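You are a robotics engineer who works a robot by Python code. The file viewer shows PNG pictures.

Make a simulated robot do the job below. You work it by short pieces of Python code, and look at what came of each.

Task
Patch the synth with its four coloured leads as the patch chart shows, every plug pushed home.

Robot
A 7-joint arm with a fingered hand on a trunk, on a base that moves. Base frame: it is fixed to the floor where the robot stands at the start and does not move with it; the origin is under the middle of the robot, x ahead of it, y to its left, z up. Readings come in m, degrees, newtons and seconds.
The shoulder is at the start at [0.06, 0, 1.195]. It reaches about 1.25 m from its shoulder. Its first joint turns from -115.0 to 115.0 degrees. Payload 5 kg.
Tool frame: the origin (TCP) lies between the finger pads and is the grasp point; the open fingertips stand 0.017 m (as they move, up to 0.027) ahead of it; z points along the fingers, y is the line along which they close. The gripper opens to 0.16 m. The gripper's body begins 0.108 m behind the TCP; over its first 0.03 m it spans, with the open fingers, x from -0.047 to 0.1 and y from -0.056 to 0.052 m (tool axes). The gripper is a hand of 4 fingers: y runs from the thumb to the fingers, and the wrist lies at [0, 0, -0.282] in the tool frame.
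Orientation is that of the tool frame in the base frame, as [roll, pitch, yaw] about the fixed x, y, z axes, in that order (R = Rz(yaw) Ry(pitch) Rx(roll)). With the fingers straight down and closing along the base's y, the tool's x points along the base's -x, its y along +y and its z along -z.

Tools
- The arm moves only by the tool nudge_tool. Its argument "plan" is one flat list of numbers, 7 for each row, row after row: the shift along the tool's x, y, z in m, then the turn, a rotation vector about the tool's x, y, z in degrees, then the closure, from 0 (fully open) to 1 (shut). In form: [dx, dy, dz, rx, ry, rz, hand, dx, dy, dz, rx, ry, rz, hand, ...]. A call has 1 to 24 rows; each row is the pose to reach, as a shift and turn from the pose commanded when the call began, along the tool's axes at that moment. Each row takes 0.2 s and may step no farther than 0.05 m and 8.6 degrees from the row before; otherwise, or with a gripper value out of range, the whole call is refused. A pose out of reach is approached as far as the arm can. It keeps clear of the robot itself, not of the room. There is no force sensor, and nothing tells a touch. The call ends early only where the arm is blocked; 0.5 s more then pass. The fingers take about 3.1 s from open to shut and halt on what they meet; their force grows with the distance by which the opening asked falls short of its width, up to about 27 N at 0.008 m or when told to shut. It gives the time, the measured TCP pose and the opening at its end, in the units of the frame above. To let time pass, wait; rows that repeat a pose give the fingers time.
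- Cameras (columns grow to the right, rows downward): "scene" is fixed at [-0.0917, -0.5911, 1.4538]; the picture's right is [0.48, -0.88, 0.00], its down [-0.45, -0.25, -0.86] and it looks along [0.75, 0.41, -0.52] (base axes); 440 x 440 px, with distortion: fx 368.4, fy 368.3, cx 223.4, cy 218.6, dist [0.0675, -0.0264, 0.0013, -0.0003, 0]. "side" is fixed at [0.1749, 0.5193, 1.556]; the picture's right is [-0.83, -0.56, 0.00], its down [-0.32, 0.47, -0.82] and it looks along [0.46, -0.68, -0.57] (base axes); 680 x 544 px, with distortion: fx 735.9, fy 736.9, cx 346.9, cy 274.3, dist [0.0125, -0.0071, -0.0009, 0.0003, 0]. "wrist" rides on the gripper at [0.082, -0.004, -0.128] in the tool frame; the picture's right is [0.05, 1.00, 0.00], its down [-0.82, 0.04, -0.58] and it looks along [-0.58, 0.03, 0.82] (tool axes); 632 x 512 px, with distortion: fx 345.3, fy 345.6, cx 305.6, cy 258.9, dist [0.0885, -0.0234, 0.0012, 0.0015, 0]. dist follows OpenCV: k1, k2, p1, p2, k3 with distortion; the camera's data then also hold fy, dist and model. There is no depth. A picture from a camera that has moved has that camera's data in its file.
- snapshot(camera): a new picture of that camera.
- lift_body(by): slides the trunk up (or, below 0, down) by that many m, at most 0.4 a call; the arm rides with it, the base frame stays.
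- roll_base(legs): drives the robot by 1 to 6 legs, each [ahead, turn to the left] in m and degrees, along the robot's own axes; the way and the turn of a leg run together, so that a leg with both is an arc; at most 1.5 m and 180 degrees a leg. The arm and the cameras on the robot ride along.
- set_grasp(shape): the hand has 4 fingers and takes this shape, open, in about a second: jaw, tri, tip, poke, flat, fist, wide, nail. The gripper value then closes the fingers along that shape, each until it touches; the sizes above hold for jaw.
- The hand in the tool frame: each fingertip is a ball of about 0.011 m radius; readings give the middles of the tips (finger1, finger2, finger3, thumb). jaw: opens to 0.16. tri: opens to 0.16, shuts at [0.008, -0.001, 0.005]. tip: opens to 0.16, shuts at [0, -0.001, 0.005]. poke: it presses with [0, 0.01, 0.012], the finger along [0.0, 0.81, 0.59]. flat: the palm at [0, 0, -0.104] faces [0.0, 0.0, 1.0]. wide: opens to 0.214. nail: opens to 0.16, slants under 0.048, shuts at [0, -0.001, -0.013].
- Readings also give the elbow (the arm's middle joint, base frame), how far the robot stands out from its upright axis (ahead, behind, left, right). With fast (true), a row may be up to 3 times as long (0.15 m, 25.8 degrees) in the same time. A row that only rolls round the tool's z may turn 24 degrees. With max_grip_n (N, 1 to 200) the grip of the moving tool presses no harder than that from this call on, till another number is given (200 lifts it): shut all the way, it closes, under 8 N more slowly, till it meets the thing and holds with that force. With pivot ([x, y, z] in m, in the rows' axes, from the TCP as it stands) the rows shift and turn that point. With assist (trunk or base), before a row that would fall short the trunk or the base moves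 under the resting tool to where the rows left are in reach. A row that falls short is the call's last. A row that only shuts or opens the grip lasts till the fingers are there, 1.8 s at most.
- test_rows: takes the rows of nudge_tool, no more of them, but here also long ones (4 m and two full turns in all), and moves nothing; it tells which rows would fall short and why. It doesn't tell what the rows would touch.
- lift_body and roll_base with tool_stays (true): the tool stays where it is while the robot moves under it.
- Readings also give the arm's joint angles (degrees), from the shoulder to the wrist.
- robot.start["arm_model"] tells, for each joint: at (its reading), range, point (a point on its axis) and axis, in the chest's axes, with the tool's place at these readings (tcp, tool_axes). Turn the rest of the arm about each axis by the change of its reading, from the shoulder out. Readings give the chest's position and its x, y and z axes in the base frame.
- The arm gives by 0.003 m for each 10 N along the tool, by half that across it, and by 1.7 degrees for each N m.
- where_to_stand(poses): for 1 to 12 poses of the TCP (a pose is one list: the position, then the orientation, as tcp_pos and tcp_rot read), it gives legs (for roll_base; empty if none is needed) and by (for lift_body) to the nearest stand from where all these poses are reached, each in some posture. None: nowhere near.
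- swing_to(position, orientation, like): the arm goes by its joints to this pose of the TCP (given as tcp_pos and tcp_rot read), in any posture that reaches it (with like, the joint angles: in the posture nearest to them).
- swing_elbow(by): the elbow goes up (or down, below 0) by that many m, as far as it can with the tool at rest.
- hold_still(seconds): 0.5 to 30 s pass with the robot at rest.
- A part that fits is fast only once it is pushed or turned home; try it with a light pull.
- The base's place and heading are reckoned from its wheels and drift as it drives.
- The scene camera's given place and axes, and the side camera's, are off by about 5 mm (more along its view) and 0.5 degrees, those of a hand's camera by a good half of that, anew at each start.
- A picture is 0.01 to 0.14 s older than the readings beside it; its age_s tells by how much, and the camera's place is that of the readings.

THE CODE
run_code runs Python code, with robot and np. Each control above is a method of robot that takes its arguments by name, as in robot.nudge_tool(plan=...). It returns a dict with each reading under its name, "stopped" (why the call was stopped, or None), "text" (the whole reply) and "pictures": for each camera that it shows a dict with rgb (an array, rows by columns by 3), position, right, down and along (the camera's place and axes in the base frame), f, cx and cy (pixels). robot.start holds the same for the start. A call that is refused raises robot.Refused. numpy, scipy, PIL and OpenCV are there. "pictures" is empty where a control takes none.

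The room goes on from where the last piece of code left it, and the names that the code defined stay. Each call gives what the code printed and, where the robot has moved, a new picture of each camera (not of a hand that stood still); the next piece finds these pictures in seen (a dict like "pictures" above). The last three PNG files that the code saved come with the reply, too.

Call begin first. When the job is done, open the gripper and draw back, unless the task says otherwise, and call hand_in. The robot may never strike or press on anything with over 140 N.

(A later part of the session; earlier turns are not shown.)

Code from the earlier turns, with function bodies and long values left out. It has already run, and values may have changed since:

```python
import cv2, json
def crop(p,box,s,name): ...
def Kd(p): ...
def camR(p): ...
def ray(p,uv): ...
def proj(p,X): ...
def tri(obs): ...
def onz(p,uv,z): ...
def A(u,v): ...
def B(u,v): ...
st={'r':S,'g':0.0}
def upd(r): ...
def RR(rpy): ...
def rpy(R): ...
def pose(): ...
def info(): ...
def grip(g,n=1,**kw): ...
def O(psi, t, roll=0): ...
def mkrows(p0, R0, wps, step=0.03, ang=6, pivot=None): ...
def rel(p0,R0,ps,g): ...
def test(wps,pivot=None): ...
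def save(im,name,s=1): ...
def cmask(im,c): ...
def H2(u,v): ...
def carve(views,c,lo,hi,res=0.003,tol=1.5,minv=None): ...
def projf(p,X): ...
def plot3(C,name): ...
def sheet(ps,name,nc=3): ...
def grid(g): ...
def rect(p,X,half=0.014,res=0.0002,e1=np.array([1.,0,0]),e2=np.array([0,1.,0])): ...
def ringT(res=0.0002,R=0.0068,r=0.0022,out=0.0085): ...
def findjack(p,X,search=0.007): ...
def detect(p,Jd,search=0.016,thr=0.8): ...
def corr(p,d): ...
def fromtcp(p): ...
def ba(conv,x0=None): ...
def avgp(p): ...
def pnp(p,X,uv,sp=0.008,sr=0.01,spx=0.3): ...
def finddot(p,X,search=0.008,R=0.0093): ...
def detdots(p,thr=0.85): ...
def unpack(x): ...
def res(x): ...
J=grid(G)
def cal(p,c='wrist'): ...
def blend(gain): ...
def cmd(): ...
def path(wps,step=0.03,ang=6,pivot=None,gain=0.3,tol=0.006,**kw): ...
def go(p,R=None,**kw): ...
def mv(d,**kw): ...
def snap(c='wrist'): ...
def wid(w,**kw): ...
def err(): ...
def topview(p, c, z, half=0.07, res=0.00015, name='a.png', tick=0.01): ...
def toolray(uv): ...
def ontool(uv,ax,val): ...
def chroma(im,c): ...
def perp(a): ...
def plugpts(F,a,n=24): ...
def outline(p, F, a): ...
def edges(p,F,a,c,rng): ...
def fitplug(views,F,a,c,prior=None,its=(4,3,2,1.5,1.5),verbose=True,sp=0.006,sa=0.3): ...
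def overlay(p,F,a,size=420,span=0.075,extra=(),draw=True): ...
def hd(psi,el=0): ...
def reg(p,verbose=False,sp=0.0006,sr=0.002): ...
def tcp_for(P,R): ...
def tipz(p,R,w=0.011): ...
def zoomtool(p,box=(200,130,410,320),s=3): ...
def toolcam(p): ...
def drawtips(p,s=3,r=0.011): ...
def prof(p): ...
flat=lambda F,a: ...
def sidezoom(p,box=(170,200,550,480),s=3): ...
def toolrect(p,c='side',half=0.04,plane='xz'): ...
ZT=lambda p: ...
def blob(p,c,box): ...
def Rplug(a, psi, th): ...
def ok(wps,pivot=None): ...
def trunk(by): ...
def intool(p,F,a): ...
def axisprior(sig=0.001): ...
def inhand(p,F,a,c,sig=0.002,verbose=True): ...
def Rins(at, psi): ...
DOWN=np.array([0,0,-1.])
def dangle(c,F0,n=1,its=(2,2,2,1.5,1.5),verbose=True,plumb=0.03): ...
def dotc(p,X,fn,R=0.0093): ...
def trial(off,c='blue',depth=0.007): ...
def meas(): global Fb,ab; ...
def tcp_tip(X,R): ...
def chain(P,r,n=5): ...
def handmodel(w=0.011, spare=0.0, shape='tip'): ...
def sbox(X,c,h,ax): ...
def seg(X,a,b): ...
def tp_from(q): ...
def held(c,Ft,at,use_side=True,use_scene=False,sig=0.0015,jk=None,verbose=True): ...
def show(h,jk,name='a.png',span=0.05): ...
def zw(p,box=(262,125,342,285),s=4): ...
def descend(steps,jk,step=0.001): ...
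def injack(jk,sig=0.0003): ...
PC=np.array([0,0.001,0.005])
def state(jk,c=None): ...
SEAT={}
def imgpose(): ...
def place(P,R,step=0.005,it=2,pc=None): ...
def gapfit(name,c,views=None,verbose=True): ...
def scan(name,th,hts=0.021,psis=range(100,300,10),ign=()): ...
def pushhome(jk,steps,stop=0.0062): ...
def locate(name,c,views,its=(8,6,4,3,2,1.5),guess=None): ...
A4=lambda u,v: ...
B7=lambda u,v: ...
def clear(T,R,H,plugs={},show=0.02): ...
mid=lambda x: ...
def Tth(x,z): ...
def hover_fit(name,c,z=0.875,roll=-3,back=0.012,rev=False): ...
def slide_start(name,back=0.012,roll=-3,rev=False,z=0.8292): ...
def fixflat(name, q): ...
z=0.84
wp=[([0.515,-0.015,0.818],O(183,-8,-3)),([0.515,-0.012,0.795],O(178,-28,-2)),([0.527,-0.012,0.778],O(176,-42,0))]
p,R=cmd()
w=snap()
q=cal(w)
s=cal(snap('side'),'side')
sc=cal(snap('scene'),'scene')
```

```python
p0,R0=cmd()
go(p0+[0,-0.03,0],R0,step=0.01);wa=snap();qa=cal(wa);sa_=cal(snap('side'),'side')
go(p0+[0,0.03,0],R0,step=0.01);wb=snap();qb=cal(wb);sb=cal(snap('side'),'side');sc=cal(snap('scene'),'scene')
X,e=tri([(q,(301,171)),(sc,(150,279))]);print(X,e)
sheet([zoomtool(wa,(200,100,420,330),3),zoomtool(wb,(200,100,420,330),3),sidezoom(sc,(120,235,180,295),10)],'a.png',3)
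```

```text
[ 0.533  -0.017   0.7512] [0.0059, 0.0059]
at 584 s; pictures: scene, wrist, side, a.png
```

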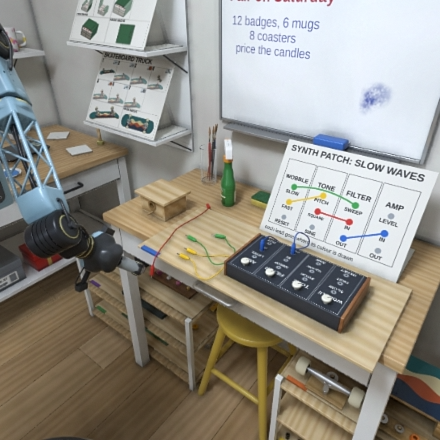

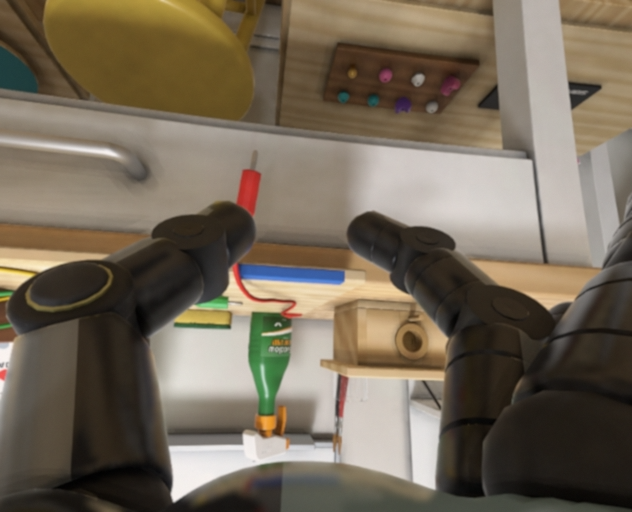

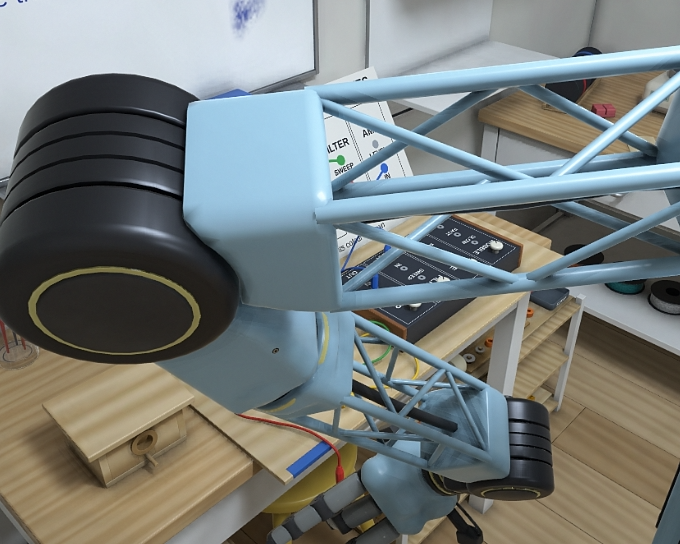

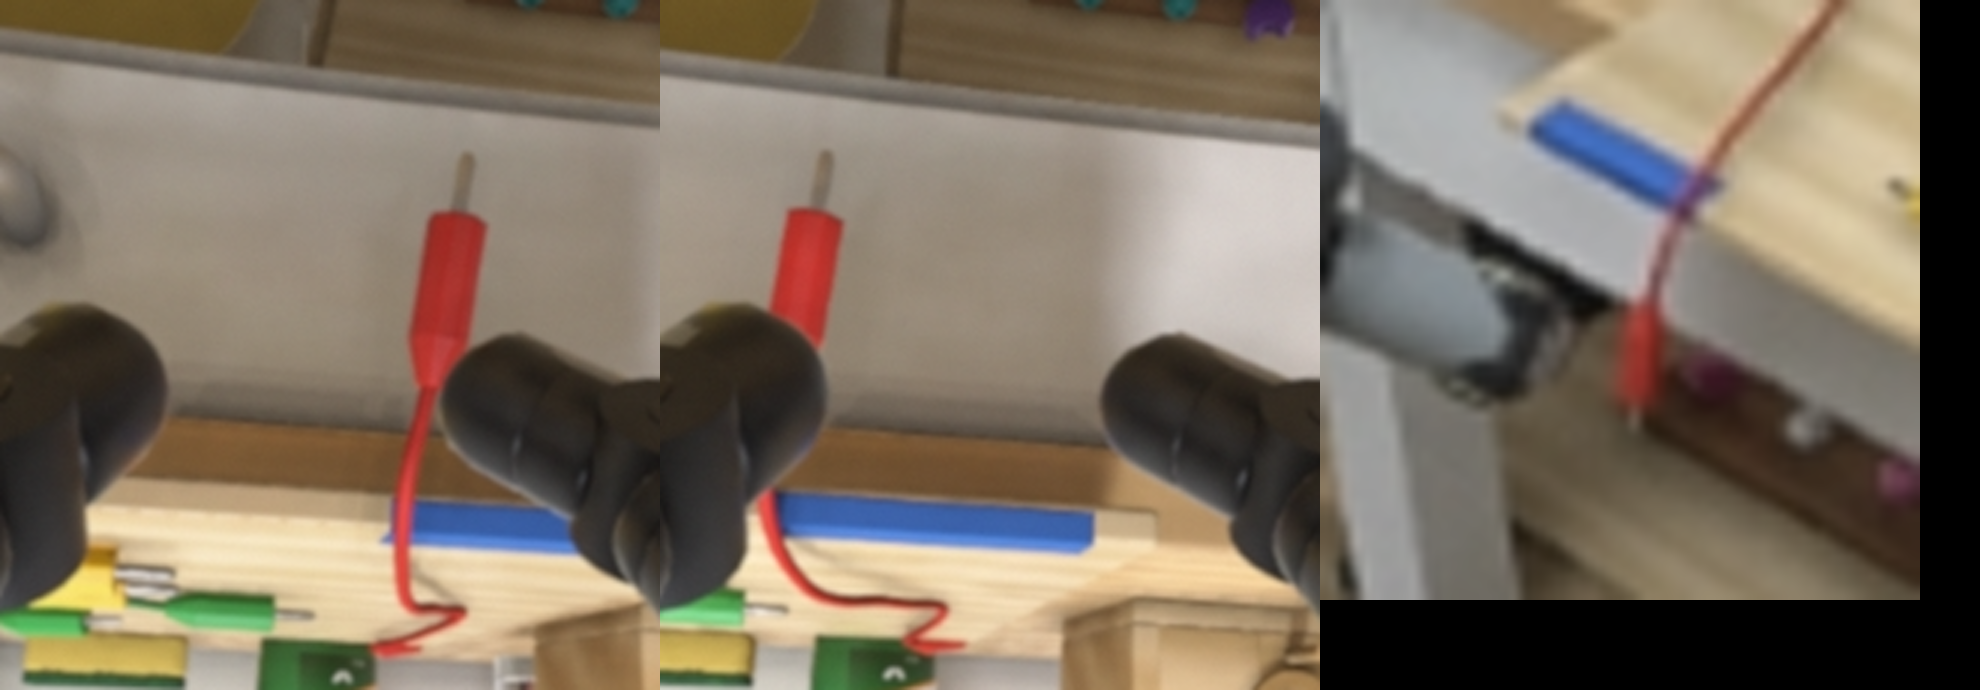

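```python
X1,e1=tri([(qa,(200+458/3,100+219/3)),(qb,(200+(815-660)/3,100+216/3)),(q,(301,171.5))]);print(X1,e1)
X2,e2=tri([(qa,(200+428/3,100+385/3)),(q,(292.5,228)),(sc,(120+(1652-1320)/10-0.5,235+303/10-0.5))]);print(X2,e2)
a0=(X1-X2)/np.linalg.norm(X1-X2);print(a0)
F,a=fitplug([q,qa,qb],X1,a0,'red')
F,a=fitplug([q,qa,qb,sc,sb,sa_],F,a,'red',its=(2,2,1.5))
sheet([overlay(p,F,a,400) for p in(q,qa,qb,sc,sb,sa_)],'a.png',3)
HA=(F,a)
```

```text
[ 0.5459 -0.0135  0.7512] [0.0006, 0.0008, 0.0013]
[ 0.5509 -0.0183  0.7838] [0.0005, 0.0005, 0.0001]
[-0.152   0.1427 -0.978 ]
red F [ 0.5477 -0.0131  0.7524] a [ 0.1165  0.1599 -0.9802] psi 53.9 el -78.6 med 0.36 n [28, 43, 23] sd [0.53 0.13 0.26] [0.3 1.4]
red F [ 0.5454 -0.0128  0.7523] a [-0.1554  0.1804 -0.9712] psi 130.7 el -76.2 med 0.35 n [26, 37, 26, 43, 28, 5] sd [0.42 0.12 0.16] [0.4 1.1]
at 584 s; pictures: a.png
```

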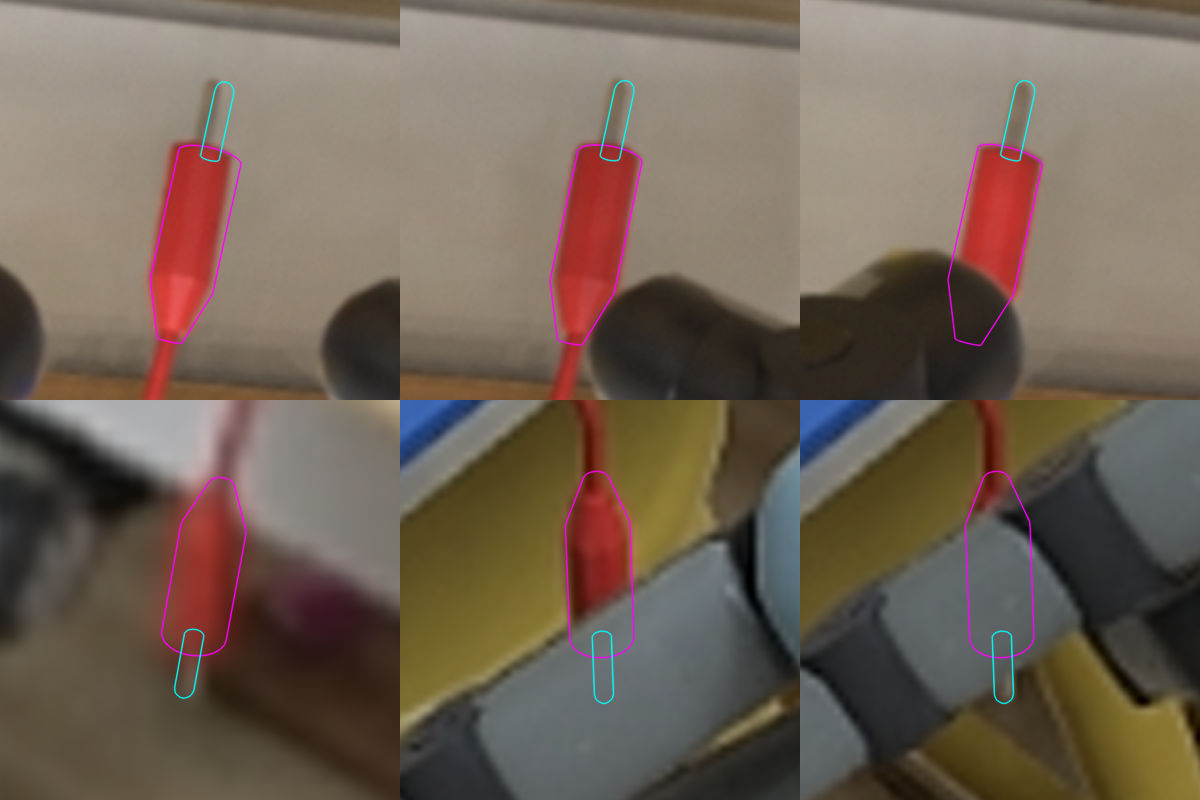

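```python
F=np.array([0.5462,-0.013,0.7523]);a=np.array([-0.12,0.16,-0.98]);a/=np.linalg.norm(a)
P=F-a*0.020
for th in(20,25,30):
  for ps in(170,180):
    R=Rplug(a,ps,th);T=tcp_for(P,R)
    print(th,ps,clear(T,R,handmodel(0.028,0),{},0.02),'|',clear(T,R,handmodel(0.009,0.6),{},0.02),ok([(T-R[:,2]*0.03+R[:,0]*0.02,R),(T,R)]))
```

```text
20 170 board:6(thumb) | board:1(sp3) True
20 180 board:-2(thumb) | board:-1(thumb) True
25 170 board:9(finger) | board:1(sp3) True
25 180 board:1(thumb) | board:2(thumb) True
30 170 board:11(finger) | board:2(sp3) True
30 180 board:4(thumb) | board:6(thumb) True
at 584 s; pictures: scene, wrist, side
```

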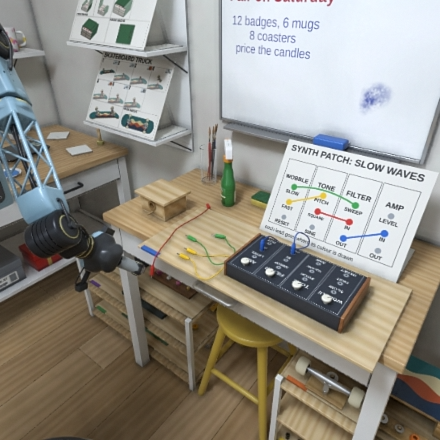

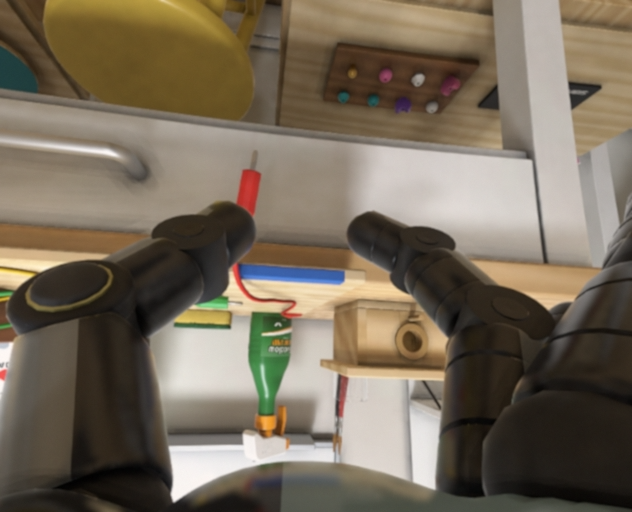

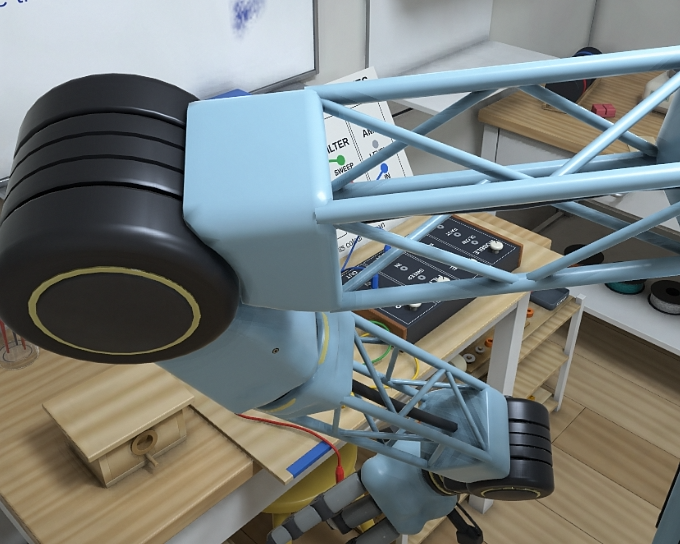

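```python
R=Rplug(a,172,25);P=F-a*0.019;T=tcp_for(P,R)
wid(0.03)
path([(T+[-0.04,0,0.015],R),(T+[-0.022,0,0.004],R)],step=0.01,ang=4);info()
w1=snap();q1=cal(w1)
mv([0,-0.008,0.0],step=0.005);w2=snap();q2=cal(w2);sc=cal(snap('scene'),'scene');s=cal(snap('side'),'side')
F,a=fitplug([q1,q2,qa,qb],F,a,'red',its=(3,2,1.5,1.5),sa=0.05)
F1,a1=fitplug([q1,q2],F,a,'red',its=(3,2,1.5,1.5),sa=0.05)
sheet([overlay(p,F1,a1,500) for p in(q1,q2,sc,s)],'a.png',4)
```

```text
t 588.1 pos [0.527, -0.0177, 0.7782] rot [171.2, 17.1, 169.5] w 0.031 q [-22.5, 78.8, -24.9, 126.6, -30.9, -49.5, -33.9] elbow [0.5254, 0.1731, 1.4439] chest z 1.3835
red F [ 0.5451 -0.0136  0.753 ] a [ 0.0024  0.1481 -0.989 ] psi 89.1 el -81.5 med 0.53 n [31, 43, 43, 13] sd [0.34 0.09 0.21] [0.3 1.1]
red F [ 0.5472 -0.0137  0.7502] a [-0.0596  0.1397 -0.9884] psi 113.1 el -81.3 med 0.31 n [38, 43] sd [0.65 0.12 0.66] [0.3 1.4]
at 589 s; pictures: scene, wrist, side, a.png
```

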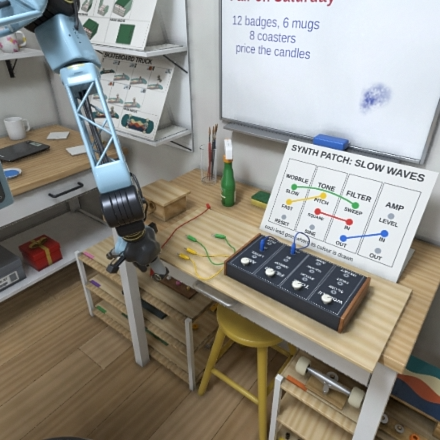

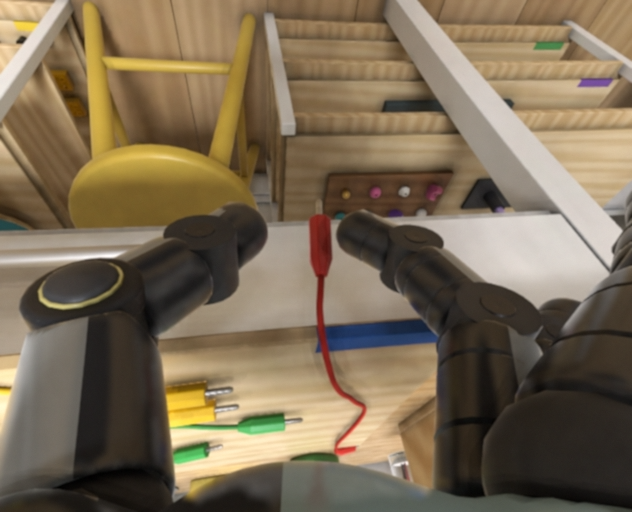

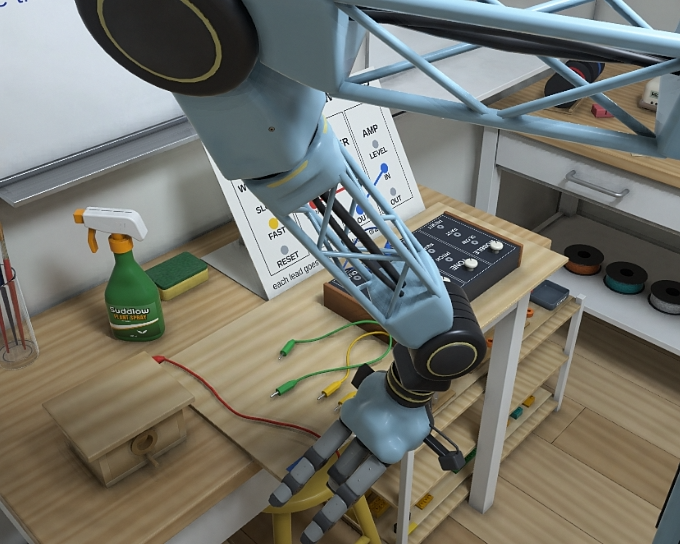

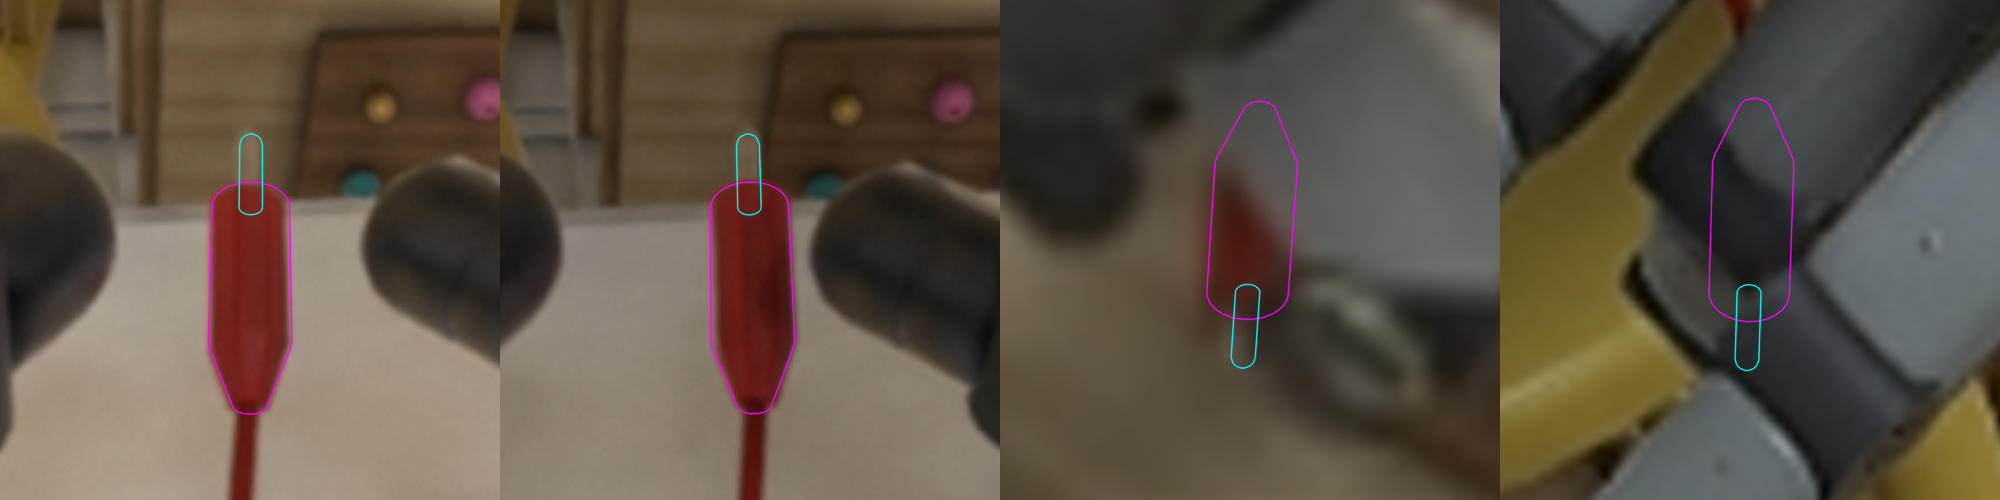

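```python
F=np.array([0.5462,-0.0136,0.7515]);a=np.array([-0.05,0.145,-0.988]);a/=np.linalg.norm(a)
R=Rplug(a,172,24);P=F-a*0.0185;T=tcp_for(P,R)
print(clear(T,R,handmodel(0.028,0),{},0.02))
path([(T+[-0.015,0,0.002],R),(T,R)],step=0.004,ang=3);info();w1=snap()
q1=cal(w1);F1,a1=fitplug([q1],F,a,'red',its=(3,2,1.5,1.5),sa=0.05,sp=0.002)
p,Rm=pose();d=F1-(p+Rm@PC);print('axis offset (tool)',Rm.T@(d-a1*(d@a1))*1000,'along',d@a1)
sheet([zoomtool(w1),overlay(q1,F1,a1,570,extra=[p+Rm@PC])],'a.png',2)
```

```text
board:12(thumb)
t 590.7 pos [0.5453, -0.0157, 0.773] rot [171.6, 19.8, 169.1] w 0.031 q [-23.2, 79.7, -25.1, 125.0, -27.6, -50.0, -34.7] elbow [0.5248, 0.1802, 1.4364] chest z 1.3835
red F [ 0.5509 -0.0127  0.7463] a [-0.2391  0.1419 -0.9606] psi 149.3 el -73.9 med 0.14 n [43] sd [0.68 0.1  0.8 ] [0.4 3.2]
axis offset (tool) [-7.4055 -0.4108  5.1475] along 0.02068280337536061
at 591 s; pictures: scene, wrist, side, a.png
```

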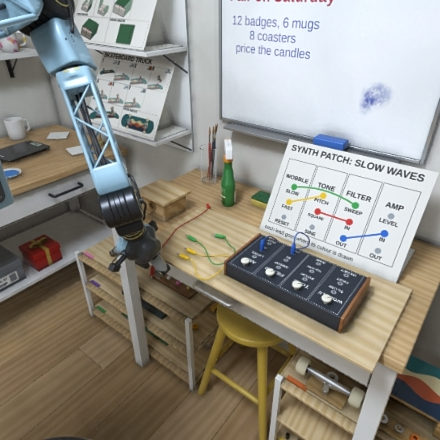

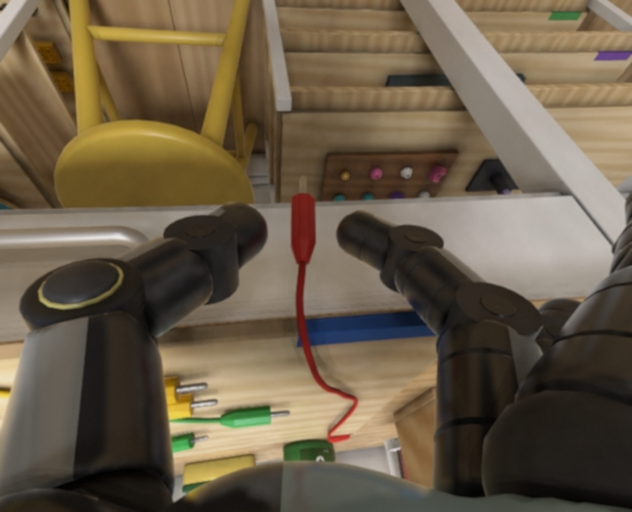

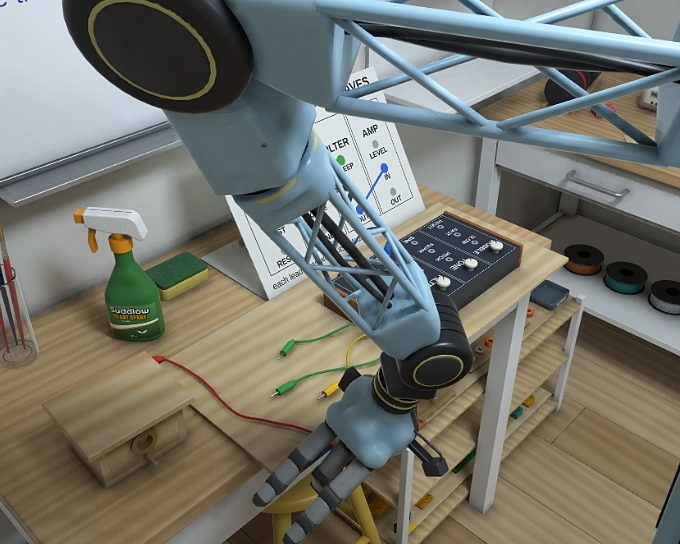

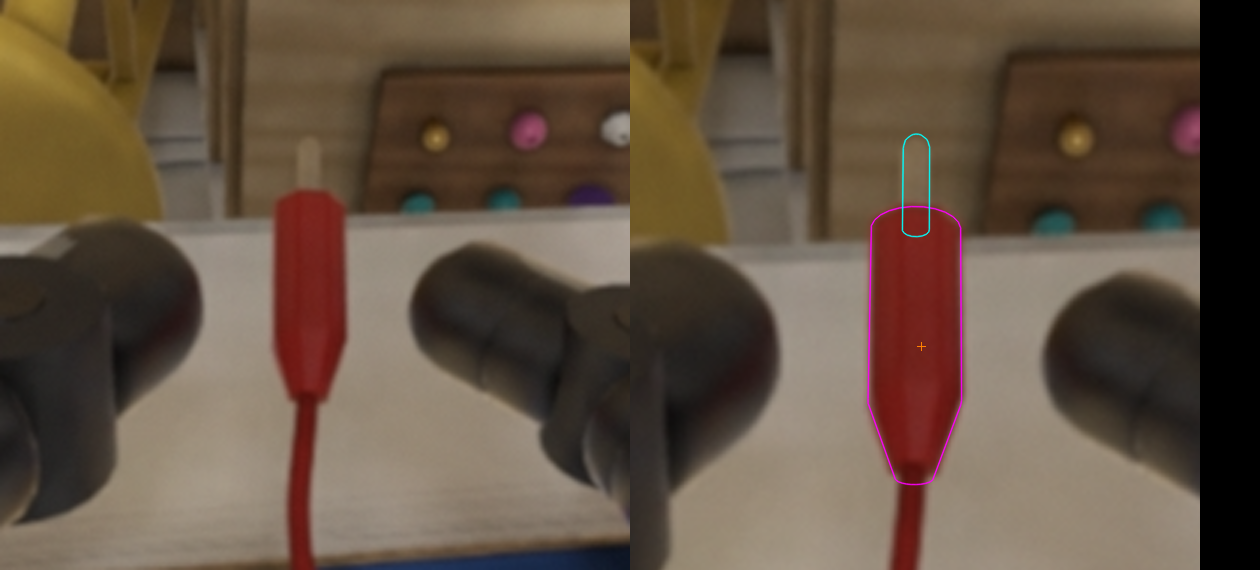

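```python
mv([0.0018,0,0.0],step=0.002)
wid(0.016);w0=snap()
grip(0.965,4,max_grip_n=12);info();print(st['r']['fingertips']);w1=snap()
Ft=PC+0.0185*np.array([np.sin(np.radians(24)),0,np.cos(np.radians(24))]);at=(Ft-PC)/0.0185
Ft,at=inhand(w1,Ft,at,'red')
mv([-0.012,0,0.012],step=0.004);w2=snap();Ft,at=inhand(w2,Ft,at,'red');info()
sheet([zoomtool(x) for x in(w0,w1,w2)],'a.png',3)
```

```text
t 593.9 pos [0.5474, -0.0183, 0.7747] rot [171.5, 19.9, 169.1] w 0.0095 q [-23.1, 79.5, -25.1, 125.0, -27.8, -50.0, -34.7] elbow [0.5248, 0.1779, 1.4377] chest z 1.3835
[[0.0302, 0.1013, 0.0019], [0.0004, 0.013, 0.0063], [-0.0302, 0.1077, -0.0011], [0.0004, -0.0162, 0.0038]]
in hand: F [ 0.0067 -0.0009  0.0277] theta 32.8 side -3.3 pinch at 22.8 mm off [-5.6 -0.6  3.6] tip [ 0.0143 -0.0017  0.0395]
in hand: F [ 0.0066 -0.0009  0.0287] theta 35.4 side -3.4 pinch at 23.2 mm off [-6.8 -0.5  4.8] tip [ 0.0147 -0.0017  0.0401]
t 595.3 pos [0.5351, -0.0176, 0.7867] rot [171.5, 19.8, 169.1] w 0.0094 q [-23.5, 78.6, -25.4, 127.3, -27.6, -51.1, -35.3] elbow [0.5255, 0.1805, 1.4448] chest z 1.3835
at 595 s; pictures: scene, wrist, side, a.png
```

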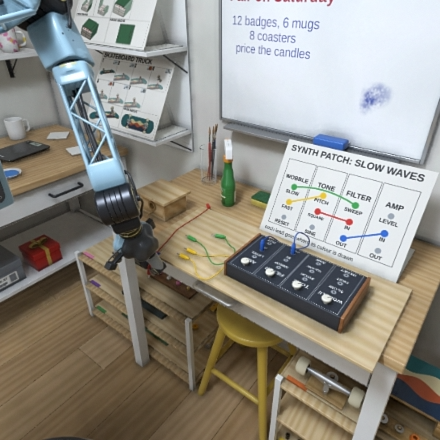

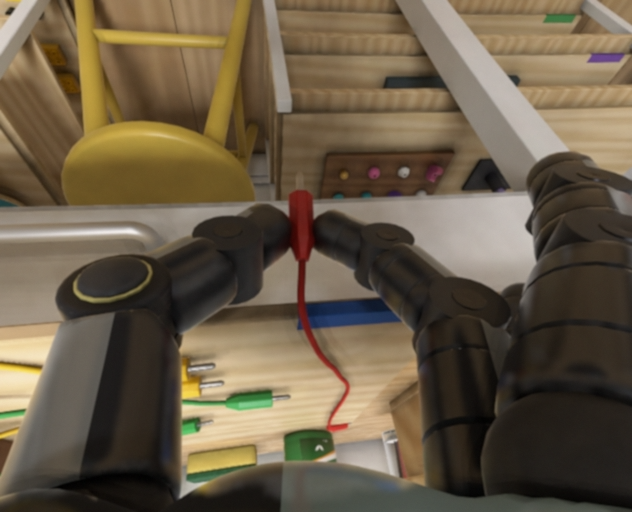

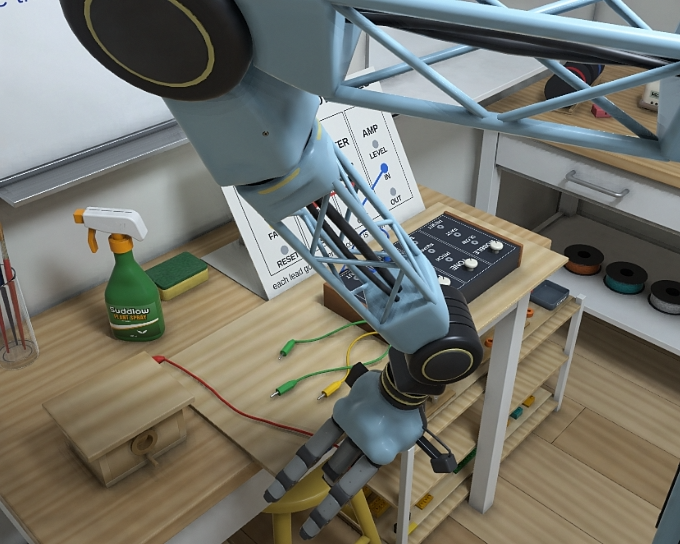

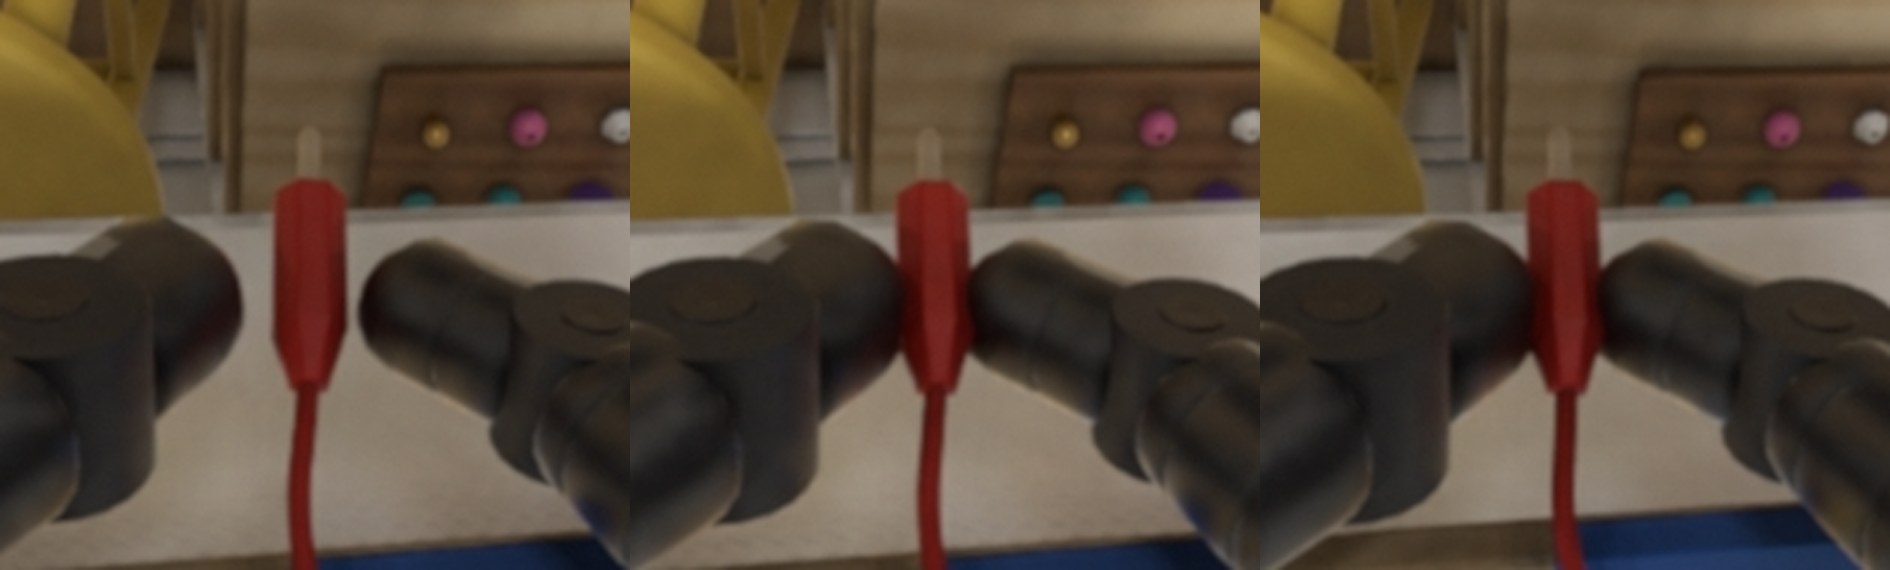

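```python
at=np.array([np.sin(np.radians(25)),-0.04,np.cos(np.radians(25))]);at/=np.linalg.norm(at);Ft=PC+at*0.0205
Rh=Rins(at,170)
wp=[([0.525,-0.018,0.85],Rh),([0.56,-0.02,0.93],Rh),([0.66,-0.03,1.04],Rh),([0.76,-0.04,1.12],Rh)]
if ok(wp): path(wp,step=0.015,ang=3);info()
print('fil_in');scan('fil_in',22,0.021,range(130,230,10))
S0=dict(SEAT);SEAT['fil_in']=(J['fil_in'],DOWN)
print('square');scan('square',18,0.021,range(130,230,10));del SEAT['fil_in']
```

```text
t 602.5 pos [0.7605, -0.04, 1.1201] rot [177.5, 24.9, 164.2] w 0.0094 q [3.0, 36.1, 1.3, 115.9, -51.8, 5.1, -26.1] elbow [0.3877, -0.0174, 1.762] chest z 1.3835
fil_in
130 | synth:-2(sp1) | synth:6(thumb)
140 | synth:-2(sp1) amp_in:6(sp1) | synth:6(thumb)
150 | synth:-2(sp1) amp_in:4(sp1) | synth:6(thumb)
160 | synth:-2(sp1) amp_in:7(sp1) | synth:6(thumb)
170 | synth:-2(sp1) | synth:6(thumb)
180 | synth:-2(sp1) amp_in:7(sp3) knobA:11(sp1) | synth:6(thumb)
190 | knobA:-4(sp1) synth:-2(sp1) amp_in:6(sp3) | synth:6(thumb) knobA:9(sp1)
200 | knobA:-11(sp1) synth:-2(sp1) | knobA:-0(sp1) synth:6(thumb)
210 | knobA:-4(sp1) synth:-2(sp1) | knobA:3(sp1) synth:6(thumb) fil_out:12(thumb)
220 | synth:-2(sp1) fil_out:9(thumb) knobF:10(sp1) knobA:10(sp3) | synth:6(thumb) fil_out:8(thumb)
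square
130 | fil_out:-2(sp1) synth:-0(sp1) | synth:6(thumb)
140 | synth:-0(sp1) fil_in:7(sp1) fil_out:8(sp1) | synth:6(thumb)
150 | synth:-0(sp1) fil_out:2(sp3) fil_in:4(sp1) | amp_in:5(sp1) synth:6(thumb)
160 | fil_out:-4(sp3) synth:-0(sp1) fil_in:7(sp1) | synth:6(thumb) amp_in:6(sp1)
170 | synth:-0(sp1) fil_out:3(sp3) | synth:6(thumb)
180 | synth:-0(sp1) fil_in:7(sp3) knobF:12(sp1) | synth:6(thumb)
190 | knobF:-2(sp1) synth:-0(sp1) fil_in:5(sp3) | synth:6(thumb) knobF:11(sp1)
200 | knobF:-11(sp1) synth:-0(sp1) fil_in:12(sp3) | knobF:2(sp1) synth:6(thumb)
210 | knobF:-4(sp1) synth:-0(sp1) | knobF:5(sp1) synth:6(thumb)
220 | synth:-0(sp1) knobF:10(sp3) knobT:11(sp1) | synth:6(thumb)
at 603 s; pictures: scene, wrist, side
```

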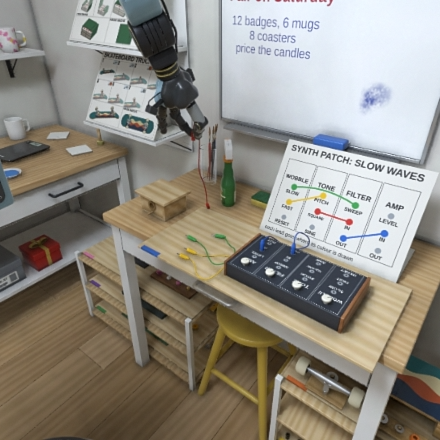

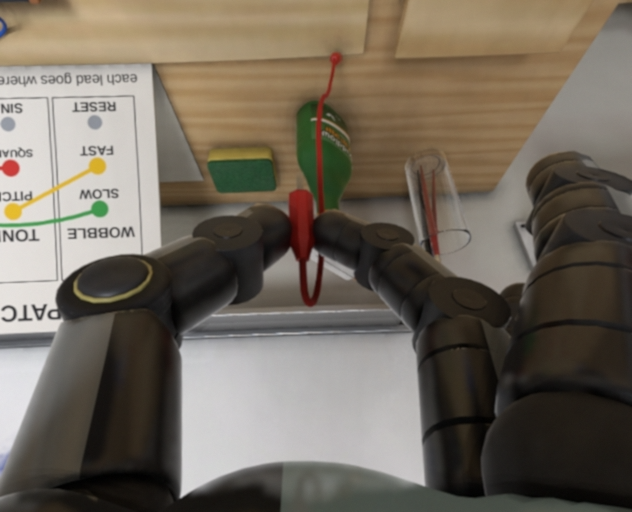

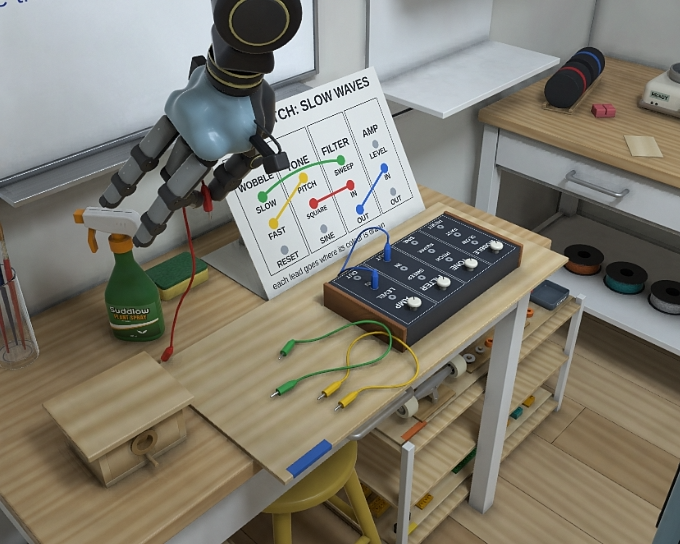

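```python
wp=[([0.81,-0.025,1.13],Rh),([0.81,-0.025,1.19],Rh)]
wp2=[([0.76,-0.10,1.25],Rh),([0.66,-0.30,1.26],Rh),([0.61,-0.44,1.25],Rh)]
print(ok(wp+wp2))
path(wp,step=0.008,ang=3);info();s1=snap('side')
if ok(wp2): path(wp2,step=0.015,ang=3);info()
upd(robot.hold_still(seconds=2))
```

```text
True
t 606.1 pos [0.8106, -0.0247, 1.1897] rot [177.5, 24.8, 164.2] w 0.0094 q [13.7, 34.5, 17.1, 107.9, -44.7, 18.7, -36.1] elbow [0.3731, -0.0645, 1.7723] chest z 1.3835
t 614.4 pos [0.6101, -0.4399, 1.2505] rot [177.4, 25.0, 164.1] w 0.0094 q [81.6, 34.9, 48.7, 111.1, -29.3, 24.8, -93.6] elbow [0.1363, -0.3005, 1.7773] chest z 1.3842
at 617 s; pictures: scene, wrist, side
```

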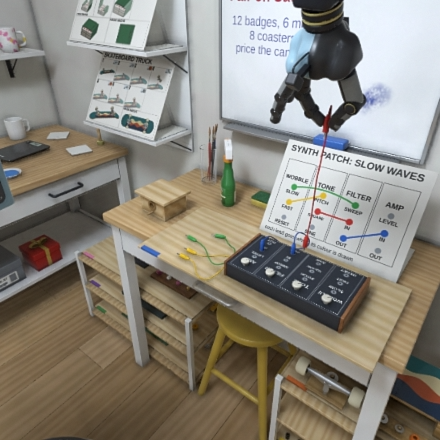

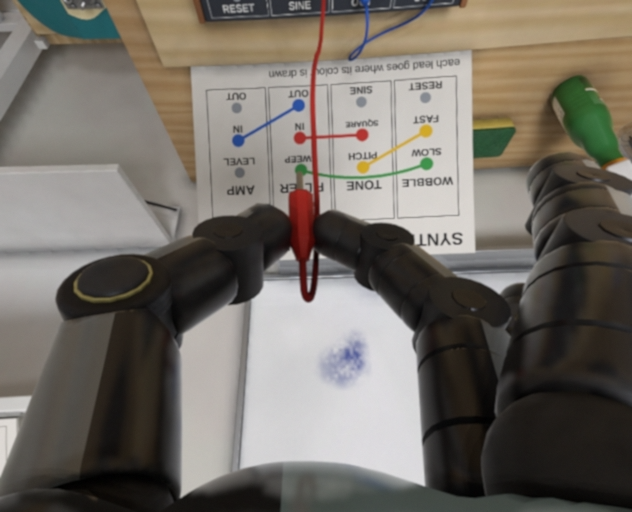

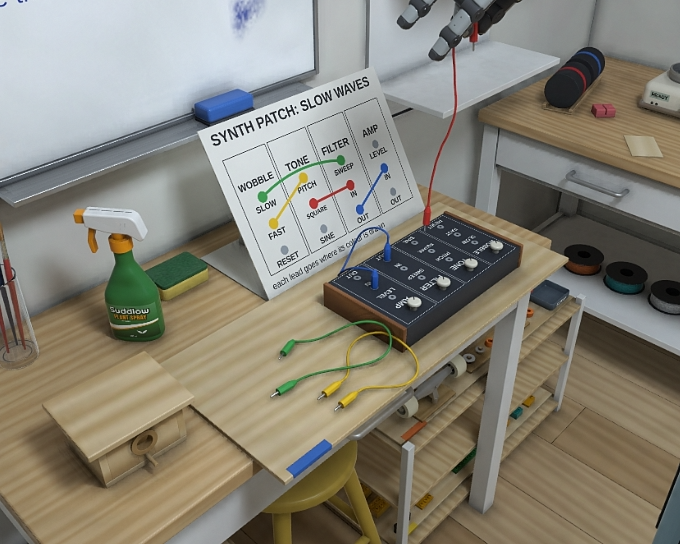

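```python
s=cal(snap('side'),'side');sc=cal(snap('scene'),'scene')
X,e=tri([(s,(426.5,225)),(sc,(305,246))]);print(X,e)
F,a,tips,s,sc=dangle('red',X,n=3,its=(2,2,2,1.5,1.5),plumb=0.002);print(tips,J['square'],cmd()[0])
sheet([overlay(p,F,a,500) for p in(s,sc)],'a.png',2)
```

```text
[ 0.6531 -0.4229  0.9201] [0.0021, 0.0021]
red F [ 0.6498 -0.4305  0.9219] a [ 0.0001  0.0002 -1.    ] psi 55.6 el -90.0 med 0.19 n [43, 43] sd [0.2  0.25 0.34] [0.1 0.1]
red F [ 0.6498 -0.4304  0.9219] a [ 0.0002  0.0002 -1.    ] psi 54.1 el -90.0 med 0.15 n [43, 43] sd [0.18 0.24 0.34] [0.1 0.1]
red F [ 0.6498 -0.4305  0.9219] a [ 0.0002  0.0003 -1.    ] psi 52.0 el -90.0 med 0.17 n [43, 43] sd [0.19 0.24 0.34] [0.1 0.1]
[[ 0.6498 -0.4305  0.9079]
 [ 0.6498 -0.4304  0.9079]
 [ 0.6498 -0.4304  0.9079]] [ 0.6522 -0.4478  0.854 ] [ 0.61   -0.44    1.2502]
at 618 s; pictures: a.png
```

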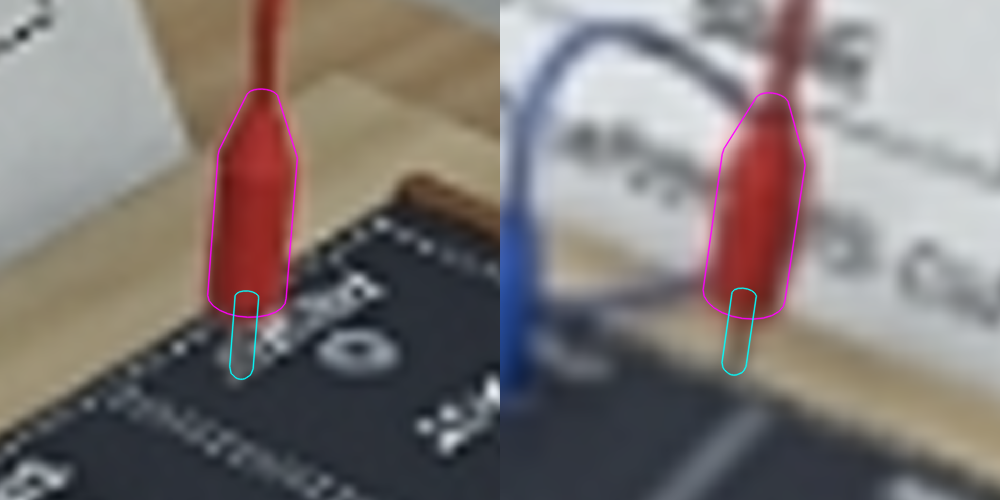

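```python
jk=J['square'];aim=jk+np.array([-0.0002,0.0007,0.0])
d=aim+[0,0,0.012]-tips[-1];mv(d,step=0.004,gain=0);upd(robot.hold_still(seconds=3));F=F+d
F,a,tips,s,sc=dangle('red',F,n=2,plumb=0.002);print((tips-aim)*1000)
d=aim+[0,0,0.005]-tips.mean(0);mv(d,step=0.001,gain=0);upd(robot.hold_still(seconds=3));F=F+d
F,a,tips,s,sc=dangle('red',F,n=3,plumb=0.002);print((tips-aim)*1000);info()
sheet([overlay(p,F+[0,0,-0.012],a,700,0.06,extra=[jk],draw=False) for p in(s,sc)],'a.png',2)
sheet([overlay(p,F,a,700,0.075,extra=[jk]) for p in(s,sc)],'b.png',2)
```

```text
red F [ 0.649 -0.449  0.879] a [ 0.0001  0.0003 -1.    ] psi 67.9 el -90.0 med 0.09 n [43, 43] sd [0.16 0.17 0.29] [0.1 0.1]
red F [ 0.649 -0.449  0.879] a [ 0.0001  0.0003 -1.    ] psi 76.0 el -90.0 med 0.08 n [43, 43] sd [0.16 0.17 0.29] [0.1 0.1]
[[-2.9458 -1.8519 11.0089]
 [-2.9678 -1.8861 11.058 ]]
red F [ 0.649 -0.449  0.879] a [ 0.0001  0.0003 -1.    ] psi 69.2 el -90.0 med 0.1 n [43, 43] sd [0.16 0.18 0.3 ] [0.1 0.1]
red F [ 0.649 -0.449  0.879] a [ 0.0001  0.0003 -1.    ] psi 71.8 el -90.0 med 0.1 n [43, 43] sd [0.16 0.18 0.29] [0.1 0.1]
red F [ 0.649 -0.449  0.879] a [ 0.0001  0.0003 -1.    ] psi 74.4 el -90.0 med 0.09 n [43, 43] sd [0.16 0.18 0.29] [0.1 0.1]
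[[-2.9352 -1.8661 11.0099]
 [-2.9698 -1.8425 11.0297]
 [-2.9443 -1.8436 11.0304]]
t 629.0 pos [0.6153, -0.4541, 1.2] rot [177.5, 25.0, 164.2] w 0.0094 q [78.1, 39.0, 43.6, 110.1, -32.4, 21.1, -92.6] elbow [0.1588, -0.3257, 1.7514] chest z 1.3842
at 629 s; pictures: scene, wrist, side, a.png, b.png
```

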